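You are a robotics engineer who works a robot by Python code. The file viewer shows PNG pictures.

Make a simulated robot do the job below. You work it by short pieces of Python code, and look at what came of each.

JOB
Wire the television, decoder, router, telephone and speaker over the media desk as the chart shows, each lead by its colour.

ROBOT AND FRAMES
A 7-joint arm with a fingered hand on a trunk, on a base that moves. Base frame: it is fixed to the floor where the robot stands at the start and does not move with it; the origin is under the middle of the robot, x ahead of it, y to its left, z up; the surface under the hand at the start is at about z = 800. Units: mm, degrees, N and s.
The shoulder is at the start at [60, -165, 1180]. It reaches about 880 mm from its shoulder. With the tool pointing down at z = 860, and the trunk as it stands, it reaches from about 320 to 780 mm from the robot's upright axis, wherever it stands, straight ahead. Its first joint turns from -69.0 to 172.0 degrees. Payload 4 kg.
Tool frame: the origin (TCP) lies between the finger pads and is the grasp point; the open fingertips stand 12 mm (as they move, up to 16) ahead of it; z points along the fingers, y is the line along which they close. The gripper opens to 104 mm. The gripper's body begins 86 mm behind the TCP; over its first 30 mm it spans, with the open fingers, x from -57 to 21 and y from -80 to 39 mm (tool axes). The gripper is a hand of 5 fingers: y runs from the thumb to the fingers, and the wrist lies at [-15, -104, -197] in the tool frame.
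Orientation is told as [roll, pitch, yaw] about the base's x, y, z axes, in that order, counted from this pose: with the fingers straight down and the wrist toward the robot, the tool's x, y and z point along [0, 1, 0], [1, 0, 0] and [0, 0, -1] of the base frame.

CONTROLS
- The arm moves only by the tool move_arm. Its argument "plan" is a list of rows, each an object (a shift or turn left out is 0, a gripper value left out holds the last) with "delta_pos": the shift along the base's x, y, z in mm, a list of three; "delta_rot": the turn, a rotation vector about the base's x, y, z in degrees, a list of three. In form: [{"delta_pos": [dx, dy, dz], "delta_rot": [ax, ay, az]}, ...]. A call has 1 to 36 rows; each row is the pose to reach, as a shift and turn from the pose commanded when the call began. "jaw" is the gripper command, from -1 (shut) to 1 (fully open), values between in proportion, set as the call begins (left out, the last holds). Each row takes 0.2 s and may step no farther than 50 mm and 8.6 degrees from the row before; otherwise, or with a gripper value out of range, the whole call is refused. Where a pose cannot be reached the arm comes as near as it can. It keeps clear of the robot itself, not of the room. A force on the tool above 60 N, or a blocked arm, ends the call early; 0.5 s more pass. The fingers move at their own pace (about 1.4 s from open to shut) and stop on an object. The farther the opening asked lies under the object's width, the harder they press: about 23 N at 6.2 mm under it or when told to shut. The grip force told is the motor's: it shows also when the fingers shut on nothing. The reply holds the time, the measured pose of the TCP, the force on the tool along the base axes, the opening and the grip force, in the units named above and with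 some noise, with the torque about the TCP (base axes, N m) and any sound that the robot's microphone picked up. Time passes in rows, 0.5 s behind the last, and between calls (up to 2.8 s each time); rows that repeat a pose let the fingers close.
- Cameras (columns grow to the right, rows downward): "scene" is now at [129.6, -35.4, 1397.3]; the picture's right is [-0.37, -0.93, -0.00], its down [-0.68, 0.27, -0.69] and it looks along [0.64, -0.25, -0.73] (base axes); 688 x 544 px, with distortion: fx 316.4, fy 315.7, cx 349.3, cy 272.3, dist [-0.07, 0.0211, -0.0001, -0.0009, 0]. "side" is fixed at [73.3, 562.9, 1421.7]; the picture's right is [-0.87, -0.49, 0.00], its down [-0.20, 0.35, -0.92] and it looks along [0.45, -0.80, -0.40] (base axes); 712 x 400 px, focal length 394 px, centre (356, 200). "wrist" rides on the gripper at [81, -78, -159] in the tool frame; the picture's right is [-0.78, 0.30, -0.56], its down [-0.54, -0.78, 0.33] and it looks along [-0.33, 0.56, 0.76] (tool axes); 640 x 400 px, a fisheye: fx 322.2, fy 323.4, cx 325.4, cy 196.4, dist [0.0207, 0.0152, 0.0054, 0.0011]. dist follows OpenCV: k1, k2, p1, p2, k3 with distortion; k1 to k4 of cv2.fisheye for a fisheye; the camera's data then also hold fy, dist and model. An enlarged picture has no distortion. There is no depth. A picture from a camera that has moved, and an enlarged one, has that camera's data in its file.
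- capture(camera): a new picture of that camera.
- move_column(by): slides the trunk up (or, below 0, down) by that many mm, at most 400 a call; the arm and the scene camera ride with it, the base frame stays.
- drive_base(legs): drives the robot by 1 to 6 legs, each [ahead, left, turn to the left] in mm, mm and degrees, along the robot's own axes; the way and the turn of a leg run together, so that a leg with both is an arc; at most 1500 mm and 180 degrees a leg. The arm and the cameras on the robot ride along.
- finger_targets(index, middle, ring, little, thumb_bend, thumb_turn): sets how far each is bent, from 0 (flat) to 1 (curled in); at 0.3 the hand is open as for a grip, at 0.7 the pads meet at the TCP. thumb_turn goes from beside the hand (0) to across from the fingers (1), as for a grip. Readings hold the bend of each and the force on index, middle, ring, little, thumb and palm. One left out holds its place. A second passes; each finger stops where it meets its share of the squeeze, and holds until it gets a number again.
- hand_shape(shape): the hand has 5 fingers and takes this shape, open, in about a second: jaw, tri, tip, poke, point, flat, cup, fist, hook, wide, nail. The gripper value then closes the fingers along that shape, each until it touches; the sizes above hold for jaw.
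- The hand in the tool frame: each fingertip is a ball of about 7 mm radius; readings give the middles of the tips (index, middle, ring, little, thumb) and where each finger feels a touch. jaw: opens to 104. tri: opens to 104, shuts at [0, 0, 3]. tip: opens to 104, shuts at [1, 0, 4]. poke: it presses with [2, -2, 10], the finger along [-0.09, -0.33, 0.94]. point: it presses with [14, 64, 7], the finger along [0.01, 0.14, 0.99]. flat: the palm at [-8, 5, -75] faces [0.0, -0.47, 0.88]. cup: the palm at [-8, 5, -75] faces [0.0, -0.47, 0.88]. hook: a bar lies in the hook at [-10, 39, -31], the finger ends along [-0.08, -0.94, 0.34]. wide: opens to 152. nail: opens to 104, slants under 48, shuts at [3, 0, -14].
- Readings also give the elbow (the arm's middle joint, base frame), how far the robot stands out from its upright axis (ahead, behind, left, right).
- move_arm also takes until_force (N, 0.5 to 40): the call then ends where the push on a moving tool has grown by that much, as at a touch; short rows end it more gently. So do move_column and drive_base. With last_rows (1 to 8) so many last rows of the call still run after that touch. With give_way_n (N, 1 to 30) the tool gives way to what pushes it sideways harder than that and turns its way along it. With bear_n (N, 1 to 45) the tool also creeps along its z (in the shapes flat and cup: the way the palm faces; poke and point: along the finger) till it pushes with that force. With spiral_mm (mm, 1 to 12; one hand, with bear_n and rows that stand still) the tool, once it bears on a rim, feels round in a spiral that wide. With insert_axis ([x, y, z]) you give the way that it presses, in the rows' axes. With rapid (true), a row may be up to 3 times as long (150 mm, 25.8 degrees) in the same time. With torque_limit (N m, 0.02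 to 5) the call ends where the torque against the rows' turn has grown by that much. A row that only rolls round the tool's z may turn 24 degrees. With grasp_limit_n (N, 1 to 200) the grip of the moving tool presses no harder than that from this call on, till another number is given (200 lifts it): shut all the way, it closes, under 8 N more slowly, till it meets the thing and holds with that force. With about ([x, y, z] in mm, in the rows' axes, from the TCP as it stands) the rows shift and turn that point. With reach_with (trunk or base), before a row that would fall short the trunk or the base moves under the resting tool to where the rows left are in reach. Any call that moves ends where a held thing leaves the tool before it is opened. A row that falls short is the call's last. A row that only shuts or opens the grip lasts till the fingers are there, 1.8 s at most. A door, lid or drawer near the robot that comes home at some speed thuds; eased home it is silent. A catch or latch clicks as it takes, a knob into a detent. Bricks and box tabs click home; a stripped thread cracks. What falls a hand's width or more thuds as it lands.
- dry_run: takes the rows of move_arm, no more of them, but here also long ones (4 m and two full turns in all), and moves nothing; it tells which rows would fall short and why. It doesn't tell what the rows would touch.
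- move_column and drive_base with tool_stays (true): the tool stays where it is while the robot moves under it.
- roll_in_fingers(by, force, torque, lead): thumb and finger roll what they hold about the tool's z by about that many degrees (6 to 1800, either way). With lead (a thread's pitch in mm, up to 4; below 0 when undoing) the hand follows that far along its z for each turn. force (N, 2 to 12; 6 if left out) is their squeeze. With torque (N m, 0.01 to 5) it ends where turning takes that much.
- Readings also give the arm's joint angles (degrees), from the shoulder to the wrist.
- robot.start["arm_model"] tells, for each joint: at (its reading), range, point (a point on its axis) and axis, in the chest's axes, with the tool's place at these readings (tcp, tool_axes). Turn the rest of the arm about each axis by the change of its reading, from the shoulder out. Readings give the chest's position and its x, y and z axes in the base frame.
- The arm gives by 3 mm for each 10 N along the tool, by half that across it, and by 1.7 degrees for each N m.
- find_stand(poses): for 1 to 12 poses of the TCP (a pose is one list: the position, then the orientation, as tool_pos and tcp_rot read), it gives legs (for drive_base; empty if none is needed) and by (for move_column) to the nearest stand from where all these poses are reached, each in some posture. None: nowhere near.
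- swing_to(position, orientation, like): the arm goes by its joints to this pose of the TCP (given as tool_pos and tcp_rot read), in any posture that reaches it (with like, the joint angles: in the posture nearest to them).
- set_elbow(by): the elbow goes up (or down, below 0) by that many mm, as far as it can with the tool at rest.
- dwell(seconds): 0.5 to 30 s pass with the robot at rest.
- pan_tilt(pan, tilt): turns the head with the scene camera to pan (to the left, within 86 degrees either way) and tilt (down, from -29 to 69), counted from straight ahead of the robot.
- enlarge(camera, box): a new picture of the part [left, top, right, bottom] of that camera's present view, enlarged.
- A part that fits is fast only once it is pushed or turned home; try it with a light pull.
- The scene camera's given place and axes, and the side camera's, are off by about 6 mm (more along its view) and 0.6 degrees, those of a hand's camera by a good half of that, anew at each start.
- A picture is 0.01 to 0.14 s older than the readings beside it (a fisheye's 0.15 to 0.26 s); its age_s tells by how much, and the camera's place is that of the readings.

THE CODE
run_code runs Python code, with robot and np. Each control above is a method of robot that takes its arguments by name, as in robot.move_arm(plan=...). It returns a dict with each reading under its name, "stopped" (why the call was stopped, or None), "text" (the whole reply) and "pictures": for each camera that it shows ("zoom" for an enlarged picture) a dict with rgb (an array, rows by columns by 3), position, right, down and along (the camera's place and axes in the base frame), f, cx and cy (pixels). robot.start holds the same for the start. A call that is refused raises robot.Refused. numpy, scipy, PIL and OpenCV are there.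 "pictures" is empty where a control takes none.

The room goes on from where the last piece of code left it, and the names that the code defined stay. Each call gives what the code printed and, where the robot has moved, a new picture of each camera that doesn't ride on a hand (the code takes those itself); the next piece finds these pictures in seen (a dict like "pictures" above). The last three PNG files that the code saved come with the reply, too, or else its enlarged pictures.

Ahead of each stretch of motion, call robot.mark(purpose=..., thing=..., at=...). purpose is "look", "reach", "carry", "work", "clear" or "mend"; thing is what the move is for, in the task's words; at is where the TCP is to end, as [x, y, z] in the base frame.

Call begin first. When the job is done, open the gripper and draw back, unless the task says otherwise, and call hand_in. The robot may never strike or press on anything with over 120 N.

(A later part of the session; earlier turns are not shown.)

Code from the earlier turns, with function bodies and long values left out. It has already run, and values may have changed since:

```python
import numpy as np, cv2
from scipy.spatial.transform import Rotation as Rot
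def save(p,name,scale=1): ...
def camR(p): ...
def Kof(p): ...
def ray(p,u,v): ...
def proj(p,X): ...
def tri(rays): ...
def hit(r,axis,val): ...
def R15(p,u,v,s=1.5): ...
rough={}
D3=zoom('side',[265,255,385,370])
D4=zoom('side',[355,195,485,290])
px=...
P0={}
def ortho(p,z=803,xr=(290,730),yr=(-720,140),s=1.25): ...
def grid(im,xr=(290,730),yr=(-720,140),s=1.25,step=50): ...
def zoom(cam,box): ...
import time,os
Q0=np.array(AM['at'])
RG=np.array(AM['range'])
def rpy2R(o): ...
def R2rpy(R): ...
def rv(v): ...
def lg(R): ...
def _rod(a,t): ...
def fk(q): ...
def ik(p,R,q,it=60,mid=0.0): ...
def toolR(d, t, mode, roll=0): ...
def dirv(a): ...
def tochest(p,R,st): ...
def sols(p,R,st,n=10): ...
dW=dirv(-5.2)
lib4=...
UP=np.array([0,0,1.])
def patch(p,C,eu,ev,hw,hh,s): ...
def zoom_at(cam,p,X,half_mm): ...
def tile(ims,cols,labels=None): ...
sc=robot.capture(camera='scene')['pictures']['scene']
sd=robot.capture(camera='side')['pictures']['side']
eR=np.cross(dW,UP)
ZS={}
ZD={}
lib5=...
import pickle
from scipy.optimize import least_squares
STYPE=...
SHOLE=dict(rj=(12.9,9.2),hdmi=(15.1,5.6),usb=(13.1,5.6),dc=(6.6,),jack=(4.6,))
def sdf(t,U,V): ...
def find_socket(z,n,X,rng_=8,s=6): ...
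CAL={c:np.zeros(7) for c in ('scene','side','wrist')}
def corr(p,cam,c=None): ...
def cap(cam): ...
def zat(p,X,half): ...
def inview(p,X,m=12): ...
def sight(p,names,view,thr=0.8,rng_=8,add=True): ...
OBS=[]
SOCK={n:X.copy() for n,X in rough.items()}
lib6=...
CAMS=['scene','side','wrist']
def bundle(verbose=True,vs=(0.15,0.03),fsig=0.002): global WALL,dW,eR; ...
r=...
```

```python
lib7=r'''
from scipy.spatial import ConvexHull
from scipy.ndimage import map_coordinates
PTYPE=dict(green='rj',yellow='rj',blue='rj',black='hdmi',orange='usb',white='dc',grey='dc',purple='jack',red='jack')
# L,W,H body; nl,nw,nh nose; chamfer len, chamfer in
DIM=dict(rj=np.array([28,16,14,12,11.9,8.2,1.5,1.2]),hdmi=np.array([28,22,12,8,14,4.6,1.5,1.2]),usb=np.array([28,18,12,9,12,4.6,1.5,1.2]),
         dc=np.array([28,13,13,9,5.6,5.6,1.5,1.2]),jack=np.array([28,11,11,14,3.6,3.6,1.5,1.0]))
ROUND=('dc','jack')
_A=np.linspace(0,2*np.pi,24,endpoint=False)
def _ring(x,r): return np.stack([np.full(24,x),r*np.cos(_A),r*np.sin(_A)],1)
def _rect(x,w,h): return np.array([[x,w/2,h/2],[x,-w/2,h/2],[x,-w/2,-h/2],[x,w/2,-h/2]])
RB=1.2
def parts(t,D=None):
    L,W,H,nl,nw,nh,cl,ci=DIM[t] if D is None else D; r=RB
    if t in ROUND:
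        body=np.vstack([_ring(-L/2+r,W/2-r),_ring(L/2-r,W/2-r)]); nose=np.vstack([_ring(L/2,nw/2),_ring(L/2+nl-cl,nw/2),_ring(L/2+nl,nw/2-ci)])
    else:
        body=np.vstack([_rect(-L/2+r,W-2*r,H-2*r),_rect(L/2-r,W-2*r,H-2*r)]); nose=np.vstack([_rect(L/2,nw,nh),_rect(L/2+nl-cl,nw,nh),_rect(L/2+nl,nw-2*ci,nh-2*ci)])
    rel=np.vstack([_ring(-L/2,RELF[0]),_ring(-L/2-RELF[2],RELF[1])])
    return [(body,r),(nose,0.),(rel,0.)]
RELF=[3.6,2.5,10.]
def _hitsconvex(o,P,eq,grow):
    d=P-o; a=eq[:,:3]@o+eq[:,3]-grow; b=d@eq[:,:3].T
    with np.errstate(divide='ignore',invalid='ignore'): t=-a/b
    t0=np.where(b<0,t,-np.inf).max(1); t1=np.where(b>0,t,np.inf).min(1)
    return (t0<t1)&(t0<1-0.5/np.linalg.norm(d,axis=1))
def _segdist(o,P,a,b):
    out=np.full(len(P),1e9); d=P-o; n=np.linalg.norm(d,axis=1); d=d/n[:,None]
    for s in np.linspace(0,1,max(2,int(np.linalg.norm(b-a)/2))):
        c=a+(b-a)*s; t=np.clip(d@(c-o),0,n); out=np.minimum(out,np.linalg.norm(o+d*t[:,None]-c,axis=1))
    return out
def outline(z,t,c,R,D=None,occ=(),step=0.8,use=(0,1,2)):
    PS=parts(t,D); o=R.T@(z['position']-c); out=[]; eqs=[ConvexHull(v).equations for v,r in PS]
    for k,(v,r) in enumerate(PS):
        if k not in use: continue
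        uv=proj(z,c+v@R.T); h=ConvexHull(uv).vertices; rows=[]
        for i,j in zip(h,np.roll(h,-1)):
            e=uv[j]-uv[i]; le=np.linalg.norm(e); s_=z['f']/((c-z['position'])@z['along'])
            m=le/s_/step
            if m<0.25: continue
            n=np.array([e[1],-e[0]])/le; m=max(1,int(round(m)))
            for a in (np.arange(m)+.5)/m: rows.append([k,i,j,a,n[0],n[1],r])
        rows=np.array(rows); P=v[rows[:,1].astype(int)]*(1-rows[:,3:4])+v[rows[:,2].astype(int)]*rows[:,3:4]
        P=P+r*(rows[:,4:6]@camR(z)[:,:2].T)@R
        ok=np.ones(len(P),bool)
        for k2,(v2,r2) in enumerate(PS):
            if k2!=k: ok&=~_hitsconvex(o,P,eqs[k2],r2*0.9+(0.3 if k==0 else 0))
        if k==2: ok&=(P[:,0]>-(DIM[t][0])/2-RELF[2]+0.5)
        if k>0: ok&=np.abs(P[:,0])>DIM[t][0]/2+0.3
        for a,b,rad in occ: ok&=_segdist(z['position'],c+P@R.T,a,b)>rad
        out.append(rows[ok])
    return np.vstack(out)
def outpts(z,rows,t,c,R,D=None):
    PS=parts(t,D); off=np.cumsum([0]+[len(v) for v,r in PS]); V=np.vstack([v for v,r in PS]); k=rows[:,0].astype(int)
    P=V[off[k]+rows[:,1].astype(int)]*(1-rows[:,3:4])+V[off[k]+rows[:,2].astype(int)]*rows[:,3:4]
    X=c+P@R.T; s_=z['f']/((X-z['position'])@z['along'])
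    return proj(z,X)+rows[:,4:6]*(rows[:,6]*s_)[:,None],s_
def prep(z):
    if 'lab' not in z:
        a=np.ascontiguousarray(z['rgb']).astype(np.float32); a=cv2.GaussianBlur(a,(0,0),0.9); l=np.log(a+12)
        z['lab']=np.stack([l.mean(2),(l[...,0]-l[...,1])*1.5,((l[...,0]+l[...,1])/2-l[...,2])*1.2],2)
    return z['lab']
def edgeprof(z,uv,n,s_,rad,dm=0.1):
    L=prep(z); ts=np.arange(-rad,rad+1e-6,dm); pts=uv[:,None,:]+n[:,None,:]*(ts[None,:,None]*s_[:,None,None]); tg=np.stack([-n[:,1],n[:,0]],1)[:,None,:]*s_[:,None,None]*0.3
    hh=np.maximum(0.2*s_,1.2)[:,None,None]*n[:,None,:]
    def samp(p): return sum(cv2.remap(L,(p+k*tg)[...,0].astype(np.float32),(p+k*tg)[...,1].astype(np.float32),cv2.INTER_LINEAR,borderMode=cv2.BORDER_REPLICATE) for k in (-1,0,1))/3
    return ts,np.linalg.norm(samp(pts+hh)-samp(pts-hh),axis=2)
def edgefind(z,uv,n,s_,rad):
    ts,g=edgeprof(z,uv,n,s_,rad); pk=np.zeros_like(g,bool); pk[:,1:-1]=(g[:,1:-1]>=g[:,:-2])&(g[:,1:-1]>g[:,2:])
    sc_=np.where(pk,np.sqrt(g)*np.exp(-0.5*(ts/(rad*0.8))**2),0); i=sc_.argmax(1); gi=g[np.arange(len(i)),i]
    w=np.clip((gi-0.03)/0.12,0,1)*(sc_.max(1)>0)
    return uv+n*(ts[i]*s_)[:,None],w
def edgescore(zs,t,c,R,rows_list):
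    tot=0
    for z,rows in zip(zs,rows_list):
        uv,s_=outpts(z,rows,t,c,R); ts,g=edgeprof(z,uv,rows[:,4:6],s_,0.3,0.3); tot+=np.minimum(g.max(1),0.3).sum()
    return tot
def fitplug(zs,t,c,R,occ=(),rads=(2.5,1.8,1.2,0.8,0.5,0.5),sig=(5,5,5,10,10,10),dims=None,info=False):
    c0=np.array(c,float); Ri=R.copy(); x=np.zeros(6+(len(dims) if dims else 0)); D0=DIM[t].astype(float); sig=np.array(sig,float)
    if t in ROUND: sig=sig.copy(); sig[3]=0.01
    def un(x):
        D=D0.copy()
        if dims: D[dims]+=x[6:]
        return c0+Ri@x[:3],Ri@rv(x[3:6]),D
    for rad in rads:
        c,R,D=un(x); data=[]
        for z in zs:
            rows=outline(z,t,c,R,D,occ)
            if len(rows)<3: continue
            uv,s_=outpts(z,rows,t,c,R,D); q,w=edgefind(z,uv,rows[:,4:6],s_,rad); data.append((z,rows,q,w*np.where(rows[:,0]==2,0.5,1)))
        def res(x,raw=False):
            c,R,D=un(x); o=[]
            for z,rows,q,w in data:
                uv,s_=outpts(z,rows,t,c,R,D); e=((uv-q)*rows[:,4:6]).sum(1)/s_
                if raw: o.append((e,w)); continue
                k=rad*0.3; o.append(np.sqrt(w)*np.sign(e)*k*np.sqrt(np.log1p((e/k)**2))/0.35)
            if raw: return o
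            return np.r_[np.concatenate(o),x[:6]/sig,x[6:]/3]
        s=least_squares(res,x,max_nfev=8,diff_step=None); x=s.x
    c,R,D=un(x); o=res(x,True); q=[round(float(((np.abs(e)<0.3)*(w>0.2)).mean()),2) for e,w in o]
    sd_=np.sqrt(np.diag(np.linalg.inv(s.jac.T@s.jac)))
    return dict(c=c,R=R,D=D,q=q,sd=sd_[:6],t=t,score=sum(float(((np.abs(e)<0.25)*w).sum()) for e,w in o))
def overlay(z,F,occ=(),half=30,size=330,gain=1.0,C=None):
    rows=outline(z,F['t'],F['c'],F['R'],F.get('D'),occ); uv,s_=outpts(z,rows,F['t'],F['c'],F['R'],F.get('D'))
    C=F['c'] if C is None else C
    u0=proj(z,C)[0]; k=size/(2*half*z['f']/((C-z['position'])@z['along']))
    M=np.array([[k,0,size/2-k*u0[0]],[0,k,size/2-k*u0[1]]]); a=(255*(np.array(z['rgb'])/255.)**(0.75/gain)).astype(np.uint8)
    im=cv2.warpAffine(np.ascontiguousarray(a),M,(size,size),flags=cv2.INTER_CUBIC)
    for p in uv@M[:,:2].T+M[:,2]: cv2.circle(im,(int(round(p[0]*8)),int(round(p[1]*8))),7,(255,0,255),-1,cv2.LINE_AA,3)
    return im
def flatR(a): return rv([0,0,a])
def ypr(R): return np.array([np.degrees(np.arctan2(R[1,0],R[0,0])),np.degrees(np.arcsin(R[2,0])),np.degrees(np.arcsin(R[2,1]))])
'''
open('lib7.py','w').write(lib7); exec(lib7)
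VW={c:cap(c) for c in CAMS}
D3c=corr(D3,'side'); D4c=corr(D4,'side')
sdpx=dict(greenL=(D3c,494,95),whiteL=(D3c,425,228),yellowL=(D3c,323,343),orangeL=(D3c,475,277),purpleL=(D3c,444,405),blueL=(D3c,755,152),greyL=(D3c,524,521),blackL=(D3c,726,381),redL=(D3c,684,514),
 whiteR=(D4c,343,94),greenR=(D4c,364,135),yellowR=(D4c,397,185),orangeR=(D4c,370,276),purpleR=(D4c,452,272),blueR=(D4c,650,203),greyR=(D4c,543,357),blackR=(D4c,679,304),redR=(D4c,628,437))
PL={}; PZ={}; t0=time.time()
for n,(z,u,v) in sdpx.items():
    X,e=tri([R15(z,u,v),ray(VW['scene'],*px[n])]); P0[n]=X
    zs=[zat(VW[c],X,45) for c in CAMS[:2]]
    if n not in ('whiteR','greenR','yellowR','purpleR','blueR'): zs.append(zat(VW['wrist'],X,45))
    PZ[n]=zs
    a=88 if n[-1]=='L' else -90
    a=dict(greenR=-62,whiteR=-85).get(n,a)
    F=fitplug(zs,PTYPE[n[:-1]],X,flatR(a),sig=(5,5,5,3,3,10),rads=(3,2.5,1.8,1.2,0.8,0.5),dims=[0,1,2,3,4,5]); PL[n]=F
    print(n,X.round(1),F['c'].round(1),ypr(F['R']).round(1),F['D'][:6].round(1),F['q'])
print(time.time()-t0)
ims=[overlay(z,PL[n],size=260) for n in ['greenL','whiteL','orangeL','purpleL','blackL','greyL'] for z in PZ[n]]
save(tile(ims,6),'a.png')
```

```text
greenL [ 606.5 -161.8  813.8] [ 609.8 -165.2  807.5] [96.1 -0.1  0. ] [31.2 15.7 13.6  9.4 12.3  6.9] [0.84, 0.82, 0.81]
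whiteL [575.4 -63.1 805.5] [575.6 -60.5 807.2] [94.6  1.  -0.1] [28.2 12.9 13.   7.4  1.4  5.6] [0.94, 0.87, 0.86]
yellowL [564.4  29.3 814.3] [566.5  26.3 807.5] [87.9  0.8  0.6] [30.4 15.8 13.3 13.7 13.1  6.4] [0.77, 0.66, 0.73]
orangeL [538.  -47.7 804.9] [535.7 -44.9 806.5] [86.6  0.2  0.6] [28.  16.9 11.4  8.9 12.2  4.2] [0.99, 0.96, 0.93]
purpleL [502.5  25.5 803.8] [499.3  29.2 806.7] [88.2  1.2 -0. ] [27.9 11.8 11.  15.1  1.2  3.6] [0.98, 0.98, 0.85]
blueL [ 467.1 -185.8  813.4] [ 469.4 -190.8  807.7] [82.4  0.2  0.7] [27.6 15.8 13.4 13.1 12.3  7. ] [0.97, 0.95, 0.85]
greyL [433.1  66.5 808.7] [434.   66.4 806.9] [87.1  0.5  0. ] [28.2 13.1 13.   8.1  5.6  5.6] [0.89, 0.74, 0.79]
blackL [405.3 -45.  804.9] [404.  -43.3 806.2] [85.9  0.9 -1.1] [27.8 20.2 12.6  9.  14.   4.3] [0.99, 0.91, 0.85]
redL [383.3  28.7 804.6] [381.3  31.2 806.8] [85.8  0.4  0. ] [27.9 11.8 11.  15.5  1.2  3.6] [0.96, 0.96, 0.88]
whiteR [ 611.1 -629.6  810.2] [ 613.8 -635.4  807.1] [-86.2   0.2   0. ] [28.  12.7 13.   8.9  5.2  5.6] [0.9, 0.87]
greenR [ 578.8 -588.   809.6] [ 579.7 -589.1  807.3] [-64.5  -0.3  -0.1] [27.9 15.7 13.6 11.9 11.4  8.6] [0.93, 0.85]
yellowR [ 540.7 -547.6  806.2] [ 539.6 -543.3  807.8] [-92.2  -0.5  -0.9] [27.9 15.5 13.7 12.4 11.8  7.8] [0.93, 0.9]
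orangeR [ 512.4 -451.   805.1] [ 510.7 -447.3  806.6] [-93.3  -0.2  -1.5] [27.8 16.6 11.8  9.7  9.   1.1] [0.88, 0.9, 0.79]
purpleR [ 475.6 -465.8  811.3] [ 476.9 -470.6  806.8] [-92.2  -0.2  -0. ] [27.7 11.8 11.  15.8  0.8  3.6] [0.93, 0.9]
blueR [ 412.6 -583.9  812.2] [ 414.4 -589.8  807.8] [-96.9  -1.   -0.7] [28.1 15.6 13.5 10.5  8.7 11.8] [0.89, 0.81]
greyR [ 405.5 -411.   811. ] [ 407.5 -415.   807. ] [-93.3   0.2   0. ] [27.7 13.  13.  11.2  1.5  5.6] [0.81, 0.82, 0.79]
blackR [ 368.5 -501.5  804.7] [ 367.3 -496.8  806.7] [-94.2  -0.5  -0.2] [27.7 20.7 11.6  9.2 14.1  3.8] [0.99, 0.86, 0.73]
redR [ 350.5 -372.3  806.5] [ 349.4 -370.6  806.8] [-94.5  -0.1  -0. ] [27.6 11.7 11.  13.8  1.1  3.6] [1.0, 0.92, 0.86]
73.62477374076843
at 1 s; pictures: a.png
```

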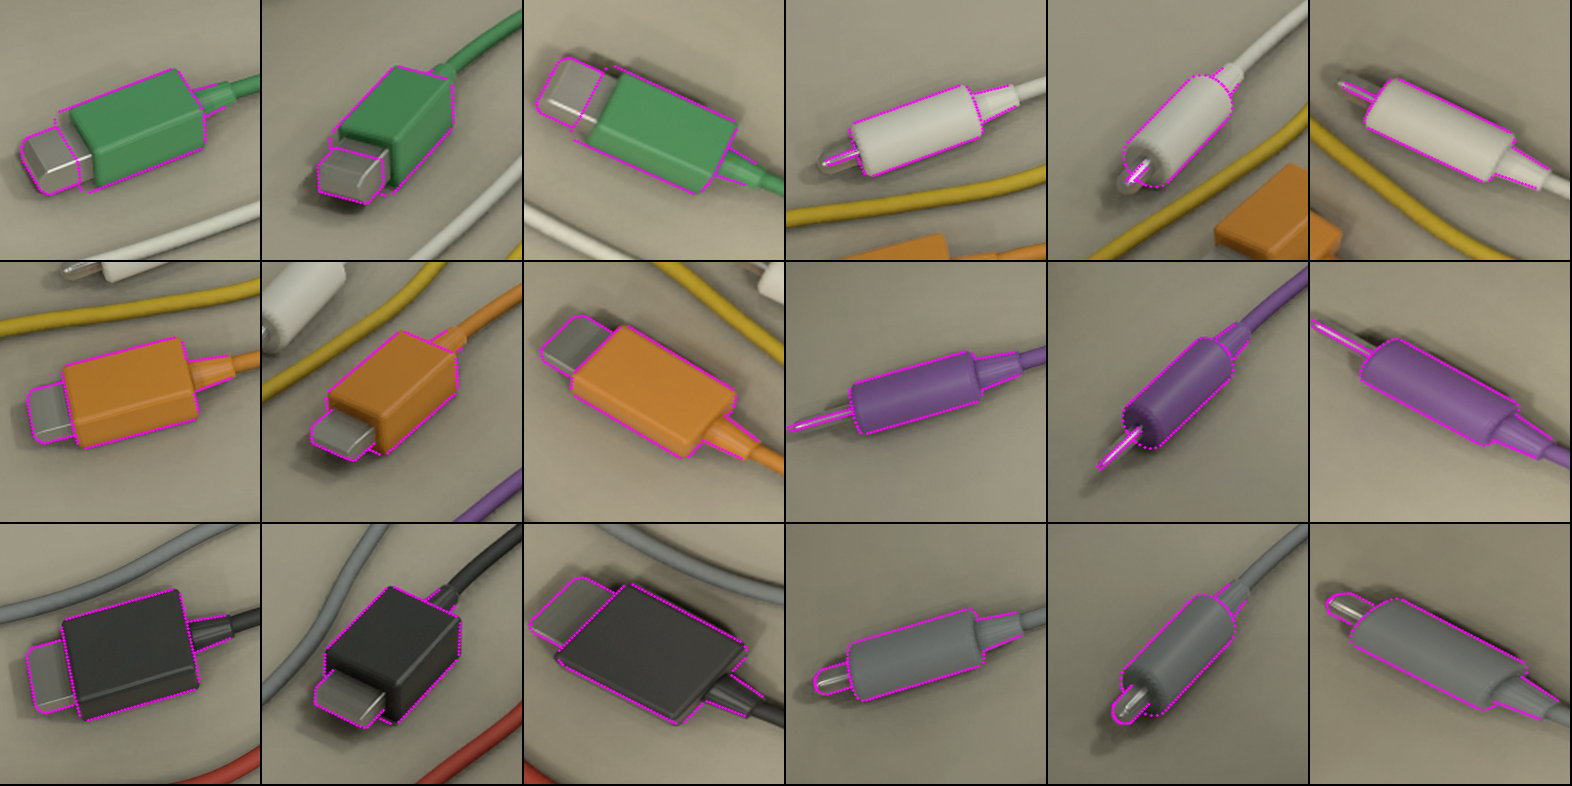

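```python
lib8=r'''
DIM.update(rj=np.array([27.9,15.8,13.7,13,11.7,8.0,1.8,1.3]),hdmi=np.array([27.9,20.6,11.8,9,14,4.5,1.8,1.2]),usb=np.array([27.9,16.8,11.7,9,12,4.5,1.8,1.2]),
         dc=np.array([27.9,13,13,9,5.5,5.5,1.8,1.2]),jack=np.array([27.9,11.9,11.9,14,3.5,3.5,1.5,0.9]))
def coarse(zs,t,c,R,occ=(),span=(5,4,4),st=1.0,top=3):
    # translation search on gradient maps
    g=[np.arange(-s,s+1e-6,st) for s in span]; T=np.stack(np.meshgrid(*g,indexing='ij'),-1).reshape(-1,3); tot=np.zeros(len(T))
    for z in zs:
        rows=outline(z,t,c,R,None,occ,step=1.2,use=(0,2))
        if len(rows)<3: continue
        uv,s_=outpts(z,rows,t,c,R); d=(proj(z,c+T@R.T)-proj(z,c)).astype(np.float32)
        L=prep(z); sm=float(s_.mean()); Ls=cv2.GaussianBlur(L,(0,0),max(0.5,0.2*sm)); n=rows[:,4:6]*sm*0.55
        p=uv[None]+d[:,None]
        def samp(p): return cv2.remap(Ls,p[...,0].astype(np.float32),p[...,1].astype(np.float32),cv2.INTER_LINEAR,borderMode=cv2.BORDER_REPLICATE)
        tot+=np.sqrt(np.minimum(np.linalg.norm(samp(p+n)-samp(p-n),axis=2),0.8)).sum(1)
    out=[]
    for i in np.argsort(-tot):
        if all(np.linalg.norm(T[i]-T[j])>2.2 for j in out): out.append(i)
        if len(out)>=top: break
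    return [c+R@T[i] for i in out],tot[out]
def fitbest(zs,t,c,R,occ=(),span=(5,4,4),angs=((0,0,0),),top=2,sig=(5,5,5,6,6,6)):
    cand=[]
    for a in angs:
        Ra=R@rv(a); cs,sc_=coarse(zs,t,c,Ra,occ,span,top=top); cand+=[(s,c1,Ra) for c1,s in zip(cs,sc_)]
    cand.sort(key=lambda k:-k[0])
    Fs=[fitplug(zs,t,c1,Ra,occ,rads=(1.5,1.0,0.7,0.5),sig=sig) for s,c1,Ra in cand[:top]]
    return max(Fs,key=lambda F:F['score'])
'''
open('lib8.py','w').write(lib8); exec(lib8)
t0=time.time()
for n in PL:
    F=fitbest(PZ[n],PTYPE[n[:-1]],PL[n]['c'],flatR(ypr(PL[n]['R'])[0]),sig=(5,5,5,2,2,6)); PL[n]=F
    print(n,F['c'].round(1),ypr(F['R']).round(1),'desk %.1f'%(F['c'][2]-F['D'][2]/2),F['q'],'wall gap %.0f'%(WALL-F['c']@dW))
print(time.time()-t0)
ims=[overlay(PZ[n][0],PL[n],size=420,half=18,C=PL[n]['c']+PL[n]['R'][:,0]*14) for n in ['greenL','whiteL','orangeL','purpleL','blackL','blueL']]
save(tile(ims,3),'a.png')
```

```text
greenL [ 610.  -167.   807.5] [96.7  1.  -0.5] desk 800.7 [0.95, 0.9, 0.84] wall gap 32
whiteL [575.7 -60.5 807.1] [93.8 -0.1 -0. ] desk 800.6 [0.97, 0.86, 0.89] wall gap 75
yellowL [566.6  25.1 807.3] [87.3 -0.  -0.2] desk 800.5 [0.98, 0.84, 0.92] wall gap 91
orangeL [535.7 -44.9 806.5] [86.5  0.2  1.1] desk 800.6 [0.99, 0.94, 0.92] wall gap 116
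purpleL [499.4  29.2 806.5] [87.6  0.1  0. ] desk 800.6 [0.99, 0.87, 0.88] wall gap 158
blueL [ 469.4 -190.7  807.5] [82.2  0.   0.7] desk 800.7 [0.97, 0.8, 0.88] wall gap 170
greyL [433.9  66.5 807.1] [86.8 -0.1 -0. ] desk 800.6 [0.86, 0.87, 0.72] wall gap 226
blackL [403.9 -43.3 806.3] [85.8  0.7 -2. ] desk 800.4 [0.98, 0.93, 0.84] wall gap 247
redL [381.4  31.1 806.6] [85.3 -0.2 -0. ] desk 800.7 [0.97, 0.89, 0.93] wall gap 276
whiteR [ 613.8 -635.4  807.1] [-86.3   0.1  -0. ] desk 800.6 [0.88, 0.75] wall gap -9
greenR [ 579.6 -589.   807.4] [-64.4  -0.8  -0.1] desk 800.5 [0.93, 0.79] wall gap 29
yellowR [ 539.6 -543.3  807.8] [-91.9  -0.9  -0.3] desk 800.9 [0.86, 0.85] wall gap 73
orangeR [ 510.7 -447.3  806.5] [-93.2  -0.5  -1.1] desk 800.7 [0.95, 0.79, 0.88] wall gap 109
purpleR [ 476.9 -470.5  806.8] [-92.   -0.7   0. ] desk 800.8 [0.95, 0.94] wall gap 141
blueR [ 414.3 -589.7  807.9] [-97.   -1.1   0.2] desk 801.1 [0.85, 0.9] wall gap 194
greyR [ 407.5 -415.   806.9] [-93.5   0.7   0. ] desk 800.4 [0.87, 0.88, 0.85] wall gap 215
blackR [ 367.3 -496.8  806.7] [-94.1  -0.9  -0.6] desk 800.8 [0.97, 0.86, 0.82] wall gap 248
redR [ 349.5 -370.4  806.8] [-94.3  -0.6   0. ] desk 800.9 [0.98, 0.92, 0.96] wall gap 276
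13.754029035568237
at 1 s; pictures: a.png
```

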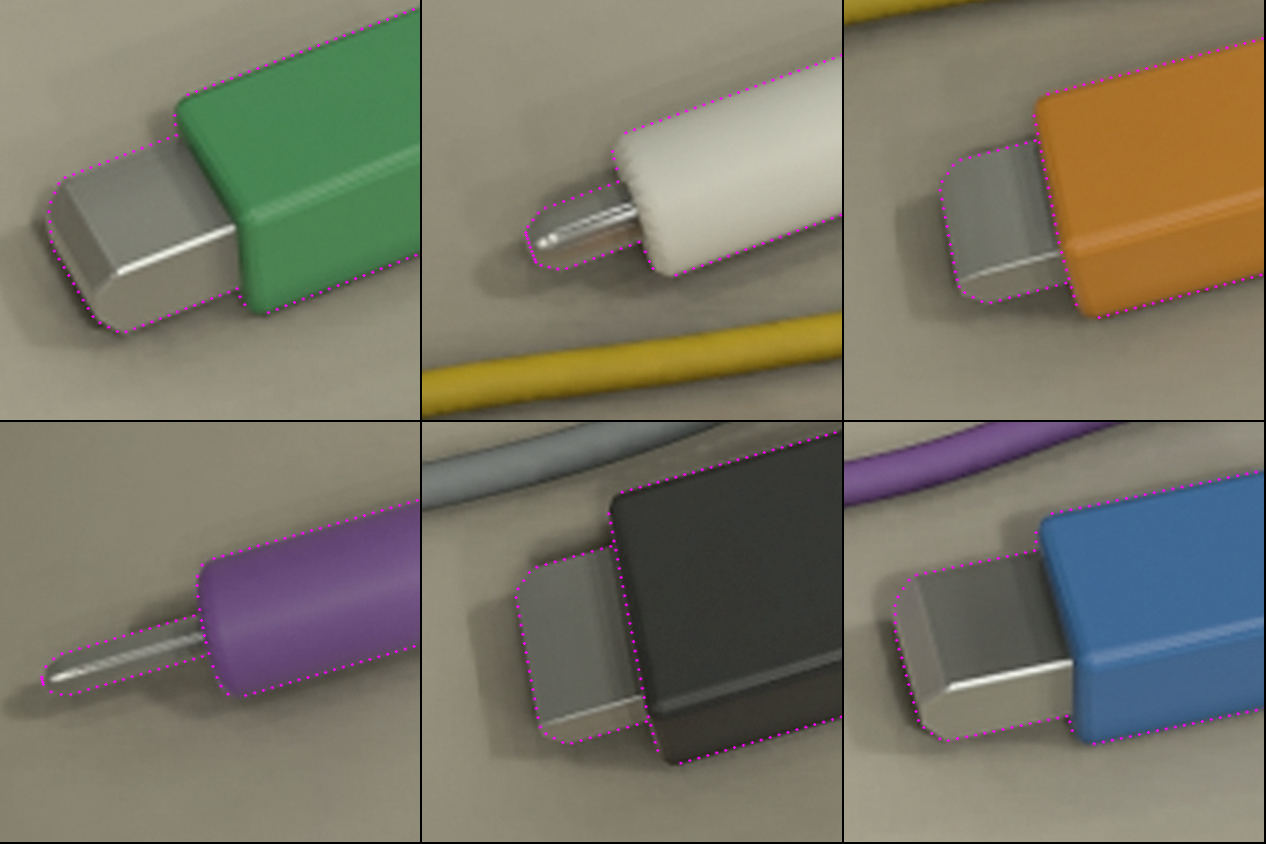

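```python
sc=cap('scene'); sd=cap('side')
for n,a,b in [('can top',(137,372),(263,347)),('bottle cap',None,(93,258)),('clock top',(140,288),(205,297)),('cup',(101,485),(322,393))]:
    if a: print(n,tri([ray(sc,*a),ray(sd,*b)])[0].round())
print('bottle',tri([ray(sc,55,315),ray(sd,118,350)])[0].round())
for uv in [(207,293),(208,420),(207,543)]: print('table edge',[hit(ray(sc,*uv),2,z).round() for z in (740,780)])
for uv in [(665,345),(640,385),(680,395),(632,400)]: print('bin',[hit(ray(sc,*uv),2,z).round() for z in (0,300)])
for uv in [(612,305),(650,345),(355,520),(410,535),(300,521)]: print('floor',hit(ray(sc,*uv),2,0).round(),hit(ray(sc,*uv),2,250).round())
def best(p,R,st,seeds=([30,45,-40,90,20,-50,40],[30,10,-10,90,-30,-85,100],[40,45,-30,90,70,-45,-60],[70,50,-80,90,30,-50,60])):
    pc,Rc=tochest(p,R,st); o=[]
    for s in seeds:
        q,e,ps=ik(pc,Rc,s,it=40,mid=0.4)
        if e<1.5 and q[5]<0: o.append((round(np.minimum(q-RG[:,0],RG[:,1]-q).min()),q.round(),ps[3].round()))
    return max(o,key=lambda k:k[0]) if o else (-1,None,None)
sts=[(0,0,0,1180),(0,0,0,1100),(0,0,0,1300),(0,0,25,1180),(0,0,25,1300),(0,-200,0,1180),(0,-200,0,1300)]
for s in ['WAN','NET','LAN1','LAN2','RDC','LINE','DLAN','THDMI1','DC1','HUSB','SUSB','TAUD']:
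    print(s.ljust(7),*[m+str([best(SOCK[s]-14*dW,toolR(dW,40 if m=='A' else 45,m),st)[0] for st in sts]).ljust(34) for m in 'AB'])
```

```text
can top [457. 201. 931.]
clock top [606. 187. 968.]
cup [309. 234. 939.]
bottle [617. 340. 958.]
table edge [array([774., 128., 740.]), array([735., 118., 780.])]
table edge [array([427., 154., 740.]), array([409., 142., 780.])]
table edge [array([226., 174., 740.]), array([220., 161., 780.])]
bin [array([  270., -1864.,     0.]), array([  239., -1471.,   300.])]
bin [array([  173., -1531.,     0.]), array([  163., -1210.,   300.])]
bin [array([   67., -1663.,     0.]), array([   81., -1313.,   300.])]
bin [array([  138., -1428.,     0.]), array([  136., -1129.,   300.])]
floor [  566. -1830.     0.] [  488. -1509.   250.]
floor [  300. -1787.     0.] [  270. -1474.   250.]
floor [214. -92.   0.] [199. -82. 250.]
floor [ 104. -254.    0.] [ 108. -215.  250.]
floor [282.  92.   0.] [255.  69. 250.]
WAN     A[3, 1, 4, 10, 13, -1, -1]          B[52, 47, 49, 36, 48, 22, 17]      
NET     A[1, -1, 5, 7, 11, -1, -1]          B[45, 46, 50, 29, 34, 27, 25]      
LAN1    A[8, 5, 10, 13, 17, -1, -1]         B[47, 43, 58, 33, 46, 35, 31]      
LAN2    A[13, 9, 16, 17, 21, -1, -1]        B[45, 41, 58, 33, 46, 47, 43]      
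RDC     A[18, 15, 21, 20, 27, 5, 7]         B[47, 43, 60, 37, 47, 46, 54]      
LINE    A[23, 19, 30, 27, 37, 11, 14]       B[54, 49, 58, 21, 49, 42, 55]      
DLAN    A[19, 14, 25, 23, 29, 7, 12]        B[51, 52, 56, 40, 19, 37, 42]      
THDMI1  A[16, 13, 22, 24, 27, 5, 10]        B[50, 39, 56, 38, 35, 41, 38]      
DC1     A[40, 32, 53, 41, 45, 24, 31]       B[40, 44, 22, 31, 21, 52, 56]      
HUSB    A[56, 56, 50, 56, 55, 36, 49]       B[-1, -1, -1, -1, -1, 47, 32]      
SUSB    A[51, 43, 52, 39, 54, 26, 34]       B[-1, -1, -1, -1, -1, 47, 50]      
TAUD    A[32, 26, 42, 33, 37, 15, 22]       B[20, -1, 28, 16, 28, 48, 54]
at 1 s; pictures: none, as the robot has not moved
```

```python
lib9=r'''
LAST={}
def upd(r):
    LAST.update({k:v for k,v in r.items() if k not in('pictures',)}); return r
def tool(): return np.array(LAST['tool_pos'],float),rpy2R(LAST['tcp_rot'])
def stand():
    c=LAST['chest position']; return (c[0],c[1],LAST['robot x, y, heading'][2],c[2])
def row(p,R,p0,R0_): return dict(delta_pos=[float(v) for v in (np.array(p)-p0)],delta_rot=[float(v) for v in lg(R@R0_.T)])
def pose6(p,R): return [float(v) for v in np.r_[p,R2rpy(R)]]
'''
open('lib9.py','w').write(lib9); exec(lib9)
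upd(robot.start)
p0,Rc=tool()
for s,m in [('LAN2','A'),('LAN1','A'),('WAN','A'),('NET','A'),('RDC','A')]:
    p=SOCK[s]-14*dW; R=toolR(dW,40,m)
    print(s,robot.dry_run(plan=[row(p,R,p0,Rc)])['text'])
    print('   ',robot.find_stand(poses=[pose6(p,R),pose6(p-50*dW,R)])['text'])
```

```text
LAN2 would fall short: row 1 (row 1: joint 1, 2 at its end (1 is at the shoulder); short by 133.0 mm and 27.0 degrees; another posture of the arm reaches the last pose; with reach_with the robot looks for a place from which the rows are in reach)
fingertips at the last pose, as now bent (base frame): [[630.0, -156.0, 889.0], [599.0, -91.0, 917.0], [582.0, -86.0, 913.0], [570.0, -83.0, 910.0], [638.0, -39.0, 889.0]]
    legs: []
by: 0.0
LAN1 would fall short: row 1 (row 1: joint 1, 2 at its end (1 is at the shoulder); short by 188.0 mm and 37.0 degrees; another posture of the arm reaches the last pose; with reach_with the robot looks for a place from which the rows are in reach)
fingertips at the last pose, as now bent (base frame): [[636.0, -81.0, 889.0], [605.0, -17.0, 917.0], [588.0, -11.0, 913.0], [576.0, -8.0, 910.0], [644.0, 35.0, 889.0]]
    legs: []
by: 0.0
WAN would fall short: row 1 (row 1: joint 1, 2 at its end (1 is at the shoulder); short by 245.0 mm and 45.0 degrees; another posture of the arm reaches the last pose; with reach_with the robot looks for a place from which the rows are in reach)
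fingertips at the last pose, as now bent (base frame): [[642.0, -7.0, 889.0], [611.0, 58.0, 917.0], [594.0, 63.0, 913.0], [582.0, 66.0, 910.0], [650.0, 110.0, 889.0]]
    legs: [[0.0, 0.0, 15.0]]
by: -200.0
NET would fall short: row 1 (row 1: joint 1, 2 at its end (1 is at the shoulder); short by 183.0 mm and 41.0 degrees; another posture of the arm reaches the last pose; with reach_with the robot looks for a place from which the rows are in reach)
fingertips at the last pose, as now bent (base frame): [[641.0, -27.0, 1014.0], [609.0, 38.0, 1041.0], [592.0, 44.0, 1037.0], [580.0, 46.0, 1035.0], [649.0, 90.0, 1013.0]]
    legs: []
by: 0.0
RDC would fall short: row 1 (row 1: joint 1, 2 at its end (1 is at the shoulder); short by 81.0 mm and 18.0 degrees; another posture of the arm reaches the last pose; with reach_with the robot looks for a place from which the rows are in reach)
fingertips at the last pose, as now bent (base frame): [[624.0, -235.0, 889.0], [593.0, -171.0, 917.0], [576.0, -165.0, 913.0], [564.0, -162.0, 910.0], [632.0, -119.0, 889.0]]
    legs: []
by: 0.0
at 1 s; pictures: scene, side
```

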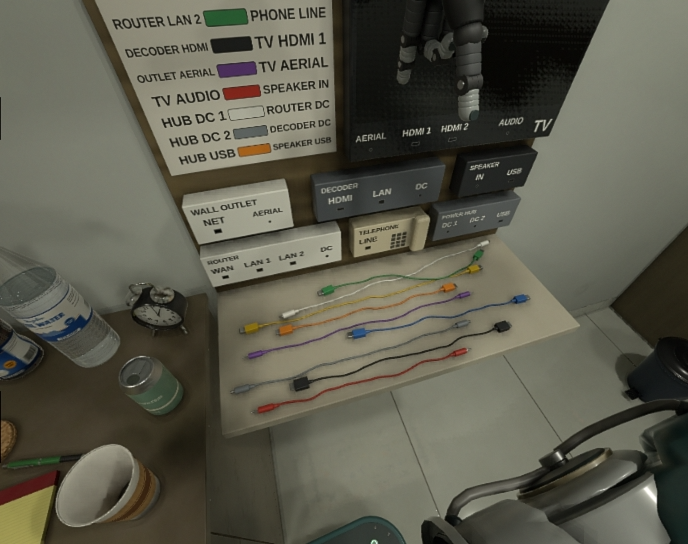

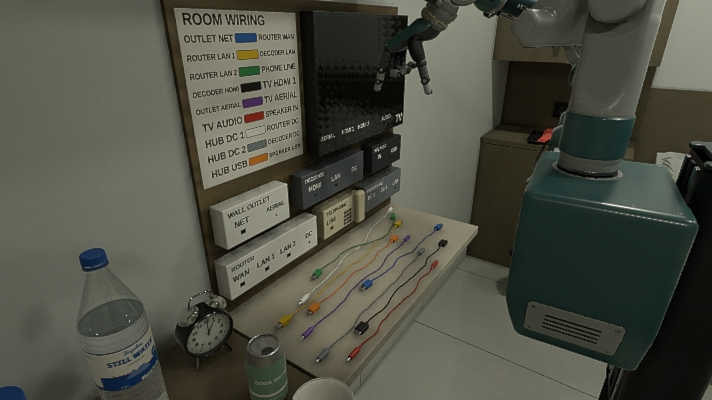

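```python
HAND=np.array([[0,57,3],[0,-59,3],[10,45,-90],[-50,30,-90],[20,-40,-100],[81,-78,-159],[100,-78,-159],[-15,-104,-197]],float)
def simswing(q0,q1,st):
    out=[]
    for a in np.linspace(0,1,11):
        q=np.array(q0)*(1-a)+np.array(q1)*a; p,R,ps,ax=fk(q); off=np.array([st[0],st[1],st[3]]); Rz=rv([0,0,st[2]])
        H=(Rz@(p[:,None]+R@HAND.T)).T+off
        out.append((Rz@p+off,(WALL-H@dW).min(),H[:,2].min(),Rz@ps[3]+off))
    return out
st=(0.7,-3.9,0,1180)
Rg=toolR(dirv(88),38,'A',roll=15); print(Rg.round(2))
for ph in ([500,-190,960],[470,-200,1000]):
  for q,m,el in sols(np.array(ph,float),Rg,st,n=14):
    if q[5]>0: continue
    print(ph,q.round(),round(m),el.round())
    for p,g,zm,el in simswing(Q0,q,st): print('    ',p.round(),round(g),round(zm),el.round())
```

```text
[[ 0.19  0.97 -0.18]
 [ 0.78 -0.03  0.62]
 [ 0.59 -0.26 -0.76]]
[500, -190, 960] [ 26.  58. -18. 111.  79. -72.  49.] 33 [ 158. -448. -154.]
     [ 412. -232. 1303.] 168 1300 [  66. -430. 1395.]
     [ 423. -180. 1319.] 161 1312 [  61. -454. 1361.]
     [ 440. -162. 1373.] 149 1341 [  59. -474. 1324.]
     [ 467. -195. 1431.] 127 1345 [  61. -489. 1285.]
     [ 505. -269. 1456.] 93 1359 [  66. -500. 1245.]
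     [ 549. -354. 1422.] 52 1276 [  74. -505. 1204.]
     [ 587. -412. 1333.] 11 1185 [  85. -504. 1164.]
     [ 608. -418. 1212.] -17 1145 [ 100. -499. 1126.]
     [ 601. -369. 1094.] -20 1059 [ 117. -488. 1089.]
     [ 563. -284. 1006.] 14 989 [ 137. -472. 1056.]
     [ 500. -190.  960.] 75 943 [ 158. -452. 1026.]
[500, -190, 960] [ 57.  74. -61. 111.  92. -51.  51.] 33 [ 158. -483.  -51.]
     [ 412. -232. 1303.] 168 1300 [  66. -430. 1395.]
     [ 417. -192. 1311.] 167 1301 [  51. -450. 1367.]
     [ 433. -177. 1353.] 157 1326 [  42. -467. 1337.]
     [ 462. -204. 1400.] 137 1321 [  38. -482. 1305.]
     [ 501. -267. 1419.] 105 1326 [  40. -493. 1272.]
     [ 545. -338. 1388.] 66 1260 [  48. -500. 1241.]
     [ 583. -384. 1307.] 26 1173 [  62. -504. 1211.]
     [ 602. -386. 1200.] -3 1138 [  80. -505. 1184.]
     [ 596. -341. 1093.] -9 1058 [ 103. -502. 1161.]
     [ 560. -269. 1010.] 20 991 [ 129. -496. 1142.]
     [ 500. -190.  960.] 75 943 [ 158. -487. 1129.]
[500, -190, 960] [-48. 116.  27. 111. 119. -24.  39.] 18 [ 186. -463.   93.]
     [ 412. -232. 1303.] 168 1300 [  66. -430. 1395.]
     [ 411. -151. 1287.] 170 1271 [  85. -434. 1388.]
     [ 418.  -92. 1305.] 163 1271 [ 102. -438. 1380.]
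     [ 449.  -67. 1335.] 138 1278 [ 118. -442. 1370.]
     [ 501.  -76. 1350.] 104 1273 [ 133. -446. 1358.]
     [ 560. -110. 1331.] 71 1255 [ 146. -450. 1346.]
     [ 605. -153. 1271.] 19 1176 [ 158. -454. 1332.]
     [ 621. -188. 1185.] 16 1142 [ 168. -457. 1318.]
     [ 603. -207. 1092.] 7 1062 [ 176. -461. 1303.]
     [ 557. -206. 1013.] 30 996 [ 182. -464. 1288.]
     [ 500. -190.  960.] 75 943 [ 187. -467. 1273.]
[500, -190, 960] [118. -18. 132. 111. -75. -79. -72.] 5 [356. -73. 141.]
     [ 412. -232. 1303.] 168 1300 [  66. -430. 1395.]
     [ 379. -202. 1453.] 210 1419 [  38. -474. 1323.]
     [ 249. -226. 1597.] 358 1534 [  42. -500. 1243.]
     [  51. -316. 1653.] 545 1477 [  78. -505. 1170.]
     [-136. -449. 1574.] 654 1381 [ 140. -490. 1117.]
     [-226. -581. 1376.] 642 1197 [ 217. -454. 1093.]
     [-172. -661. 1133.] 578 1047 [ 293. -400. 1102.]
     [   5. -654.  937.] 441 919 [ 355. -331. 1141.]
     [ 231. -553.  849.] 291 825 [ 389. -250. 1200.]
     [ 415. -383.  871.] 146 849 [ 389. -163. 1265.]
     [ 500. -190.  960.] 75 943 [ 357.  -76. 1321.]
[470, -200, 1000] [-34. 108.  22. 117. 114. -33.  43.] 27 [ 138. -481.   86.]
     [ 412. -232. 1303.] 168 1300 [  66. -430. 1395.]
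     [ 410. -152. 1292.] 172 1277 [  80. -437. 1385.]
     [ 416.  -96. 1315.] 168 1284 [  92. -443. 1374.]
     [ 444.  -75. 1352.] 155 1291 [ 103. -450. 1363.]
     [ 492.  -91. 1373.] 124 1293 [ 113. -456. 1350.]
     [ 547. -132. 1357.] 87 1274 [ 121. -461. 1337.]
     [ 589. -178. 1301.] 39 1197 [ 128. -467. 1323.]
     [ 601. -214. 1216.] 30 1167 [ 133. -472. 1309.]
     [ 580. -229. 1124.] 25 1094 [ 137. -477. 1295.]
     [ 532. -223. 1048.] 54 1030 [ 139. -481. 1280.]
     [ 470. -200. 1000.] 104 983 [ 139. -485. 1266.]
[470, -200, 1000] [ 27.  69. -18. 117.  88. -68.  52.] 27 [ 133. -477. -102.]
     [ 412. -232. 1303.] 168 1300 [  66. -430. 1395.]
     [ 419. -174. 1316.] 166 1308 [  60. -451. 1366.]
     [ 431. -148. 1368.] 159 1338 [  57. -468. 1336.]
     [ 456. -170. 1426.] 141 1343 [  57. -483. 1303.]
     [ 494. -234. 1455.] 111 1360 [  60. -494. 1270.]
     [ 537. -312. 1431.] 72 1292 [  65. -501. 1236.]
     [ 573. -370. 1353.] 34 1208 [  74. -505. 1202.]
     [ 590. -382. 1243.] 8 1175 [  85. -505. 1168.]
     [ 578. -347. 1133.] 7 1097 [  99. -501. 1136.]
     [ 536. -278. 1047.] 42 1029 [ 116. -493. 1106.]
     [ 470. -200. 1000.] 104 983 [ 134. -481. 1078.]
[470, -200, 1000] [ 64.  81. -64. 117.  97. -53.  51.] 27 [ 128. -494.  -22.]
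     [ 412. -232. 1303.] 168 1300 [  66. -430. 1395.]
     [ 413. -188. 1312.] 171 1302 [  49. -448. 1371.]
     [ 425. -169. 1355.] 166 1329 [  36. -463. 1343.]
     [ 450. -193. 1406.] 149 1328 [  30. -477. 1314.]
     [ 486. -253. 1430.] 121 1338 [  29. -488. 1285.]
     [ 527. -323. 1405.] 85 1279 [  34. -496. 1256.]
     [ 561. -372. 1331.] 49 1196 [  44. -502. 1229.]
     [ 579. -377. 1229.] 22 1165 [  60. -505. 1204.]
     [ 569. -339. 1126.] 18 1091 [  80. -505. 1184.]
     [ 532. -272. 1047.] 48 1028 [ 103. -503. 1168.]
     [ 470. -200. 1000.] 104 983 [ 129. -498. 1158.]
at 1 s; pictures: none, as the robot has not moved
```

```python
for ph,Rh in [([420,-200,1020],toolR(dirv(85),38,'A',roll=5)),([400,-200,1020],toolR(dirv(85),38,'A',roll=10)),([400,-200,1020],toolR(dirv(70),38,'A',roll=0)),([420,-200,1000],toolR(dirv(75),38,'A',roll=0))]:
  for seed in ([27,60,-18,117,88,-68,52],[50,55,-55,117,70,-50,60],[30,40,-35,117,60,-60,70]):
    pc,Rch=tochest(np.array(ph,float),Rh,st); q,e,ps=ik(pc,Rch,seed)
    S=simswing(Q0,q,st); a=S[0][0]; b=S[-1][0]; d=(b-a)/np.linalg.norm(b-a)
    dev=max(np.linalg.norm(s[0]-a-d*np.clip((s[0]-a)@d,0,np.linalg.norm(b-a))) for s in S)
    print(ph,q.round(),round(e,1),ps[3].round(),'gap',round(min(s[1] for s in S)),'zmin',round(min(s[2] for s in S)),'dev',round(dev))
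```

```text
[420, -200, 1020] [-10.  72.  19. 132.  82. -61.  56.] 0.0 [  59. -487. -100.] gap 64 zmin 1013 dev 153
[420, -200, 1020] [ 43.  96. -47. 132.  90. -37.  58.] 0.0 [  53. -501.   28.] gap 87 zmin 1013 dev 130
[420, -200, 1020] [ 16. 103. -24. 132.  93. -29.  58.] 0.0 [  58. -495.   71.] gap 94 zmin 1013 dev 125
[400, -200, 1020] [-10.  69.  21. 133.  85. -68.  57.] 0.0 [  58. -482. -113.] gap 62 zmin 1008 dev 161
[400, -200, 1020] [ 44.  98. -47. 133.  96. -40.  57.] 0.0 [  46. -500.   35.] gap 91 zmin 1008 dev 133
[400, -200, 1020] [ 18. 105. -26. 133. 101. -32.  55.] 0.0 [  51. -492.   83.] gap 98 zmin 1008 dev 129
[400, -200, 1020] [-23.  65.  30. 144.  61. -65.  77.] 18.5 [  23. -474. -129.] gap 95 zmin 1014 dev 148
[400, -200, 1020] [ 38. 105. -47. 144.  51. -34. 103.] 21.4 [  25. -494.   67.] gap 131 zmin 1018 dev 95
[400, -200, 1020] [-23.  65.  30. 144.  61. -64.  77.] 18.5 [  23. -474. -129.] gap 95 zmin 1014 dev 148
[420, -200, 1000] [-24.  70.  25. 140.  63. -54.  72.] 0.0 [  33. -485. -103.] gap 86 zmin 998 dev 141
[420, -200, 1000] [ 36.  99. -48. 140.  55. -31.  92.] 0.0 [  46. -499.   41.] gap 117 zmin 998 dev 92
[420, -200, 1000] [ 11. 106. -28. 140.  47. -24. 104.] 0.0 [  59. -490.   89.] gap 121 zmin 998 dev 108
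at 1 s; pictures: none, as the robot has not moved
```

```python
st2=(0.7,-3.9,0,1290)
for ph,Rh in [([440,-190,1020],toolR(dirv(80),38,'A',roll=5)),([430,-190,1020],toolR(dirv(75),38,'A',roll=5)),([450,-190,1000],toolR(dirv(75),38,'A',roll=0))]:
  for seed in ([27,60,-18,117,88,-68,52],[50,55,-55,117,70,-50,60],[30,40,-35,117,60,-60,70],[25,70,-35,117,70,-50,70]):
    pc,Rch=tochest(np.array(ph,float),Rh,st2); q,e,ps=ik(pc,Rch,seed)
    S=simswing(Q0,q,st2); a=S[0][0]; b=S[-1][0]; d=(b-a)/np.linalg.norm(b-a)
    dev=max(np.linalg.norm(s[0]-a-d*np.clip((s[0]-a)@d,0,np.linalg.norm(b-a))) for s in S)
    print(ph,q.round(),round(e,1),ps[3].round(),'gap',round(min(s[1] for s in S)),'zmin',round(min(s[2] for s in S)),'dev',round(dev))
for n,p,R in [('grasp',PL['greenL']['c'],toolR(dirv(90),38,'A',roll=18)),('LAN2',SOCK['LAN2']-14*dW,toolR(dW,38,'A')),('LAN2r',SOCK['LAN2']-14*dW,toolR(dW,38,'A',roll=18))]:
    print(n,best(p,R,st2))
```

```text
[440, -190, 1020] [ -8.  73.  -7. 128.  61. -42.  66.] 0.0 [  64. -486. -104.] gap 56 zmin 1013 dev 154
[440, -190, 1020] [ 30.  86. -52. 128.  56. -30.  79.] 0.0 [  90. -499.  -28.] gap 77 zmin 1013 dev 133
[440, -190, 1020] [ -3.  79. -15. 128.  59. -37.  71.] 0.0 [  74. -494.  -70.] gap 64 zmin 1013 dev 143
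[440, -190, 1020] [ 11.  84. -32. 128.  57. -32.  77.] 0.0 [  85. -498.  -41.] gap 72 zmin 1013 dev 134
[430, -190, 1020] [-14.  74.  -3. 133.  51. -42.  78.] 0.0 [  55. -488.  -94.] gap 72 zmin 1013 dev 138
[430, -190, 1020] [ 27.  88. -51. 133.  43. -31.  95.] 0.0 [  83. -500.  -19.] gap 91 zmin 1013 dev 118
[430, -190, 1020] [-11.  81. -10. 133.  48. -37.  86.] 0.0 [  68. -497.  -56.] gap 80 zmin 1013 dev 129
[430, -190, 1020] [  8.  86. -32. 133.  45. -32.  93.] 0.0 [  80. -500.  -27.] gap 86 zmin 1013 dev 120
[450, -190, 1000] [-11.  66.  -7. 129.  44. -42.  74.] 0.0 [  52. -472. -138.] gap 58 zmin 998 dev 146
[450, -190, 1000] [ 23.  83. -50. 129.  30. -30. 100.] 0.0 [  92. -497.  -45.] gap 82 zmin 998 dev 122
[450, -190, 1000] [ -8.  73. -14. 129.  41. -37.  82.] 0.0 [  64. -485. -105.] gap 66 zmin 998 dev 135
[450, -190, 1000] [  5.  80. -31. 129.  34. -32.  93.] 0.0 [  82. -495.  -65.] gap 76 zmin 998 dev 125
grasp (54, array([ 36.,  31., -37.,  56.,  77., -53.,  12.]), array([ 246., -326., -231.]))
LAN2 (15, array([ 25.,  -8., -21.,  75., -48., -88., 126.]), array([ 216., -106., -296.]))
LAN2r (18, array([ 23.,  -5., -16.,  84., -31., -86., 127.]), array([ 207., -125., -304.]))
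at 1 s; pictures: none, as the robot has not moved
```

```python
def brief(r):
    upd(r); print('t',r['time'],'pos',r['tool_pos'],'rot',r['tcp_rot'],'F',r['contact_force'],'gap',r['finger_gap'],'grip',r['finger_force'],'q',np.round(r['joint angles']).astype(int).tolist(),'STOP' if r['stopped'] else '',r['stopped'] or '')
robot.mark(purpose='reach',thing='green lead, left plug',at=PL['greenL']['c'].round().tolist())
brief(robot.move_column(by=110))
o,im=sight(cap('scene'),list(SOCK),'scene1',thr=0.75); print(len(o))
o,im=sight(cap('wrist'),list(SOCK),'wrist1',thr=0.75); print(len(o))
Rh=toolR(dirv(75),38,'A',roll=5)
r=robot.swing_to(position=[430,-190,1020],orientation=R2rpy(Rh).tolist(),like=[27,88,-51,133,43,-31,95]); brief(r); print(r['text'])
```

```text
t 2.8 pos [413.6, -235.6, 1411.0] rot [0.2, 0.1, -0.1] F [0.5, 0.3, -0.1] gap 104.1 grip 0.1 q [2, 127, 37, 110, -63, 77, -141]  
19
13
t 8.6 pos [430.6, -189.9, 1020.6] rot [38.1, 5.2, -15.0] F [0.5, 0.3, -0.9] gap 104.1 grip 0.0 q [17, 87, -41, 133, 43, -33, 95]  
time: 8.6
tool_pos: [430.6, -189.9, 1020.6]
tcp_rot: [38.1, 5.2, -15.0]
contact_force: [0.5, 0.3, -0.9]
ft_torque: [-0.01, 0.0, 0.05]
finger_gap: 104.1
finger_force: 0.0
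shape: tip
bend: [0.3, 0.93, 0.95, 0.96, 0.3, 0.97]
finger forces: [0.0, 0.0, 0.1, 0.0, 0.1, 0.0]
fingertips: [[0.1, 58.1, 2.4], [-8.8, -4.2, -46.8], [-24.6, -7.8, -55.0], [-36.2, -8.2, -60.7], [0.4, -59.7, 2.5]]
joint angles: [17.1, 86.9, -41.0, 133.0, 43.2, -32.7, 94.6]
elbow: [84.4, -505.5, 1264.6]
trunk travel left (down, up): [-785.0, 125.0]
robot x, y, heading: [-4.0, 1.9, 0.0]
stands out: [498.0, 240.0, 240.0, 578.0]
chest position: [2.3, -5.0, 1291.6]
chest axes: [[1.0, 0.0, -0.0012], [0.0, 1.0, 0.0035], [0.0012, -0.0035, 1.0]]
head pan, tilt: [-21.6, 46.6]
at 9 s; pictures: scene, side, 233_zoom.png, 234_zoom.png, 235_zoom.png
```

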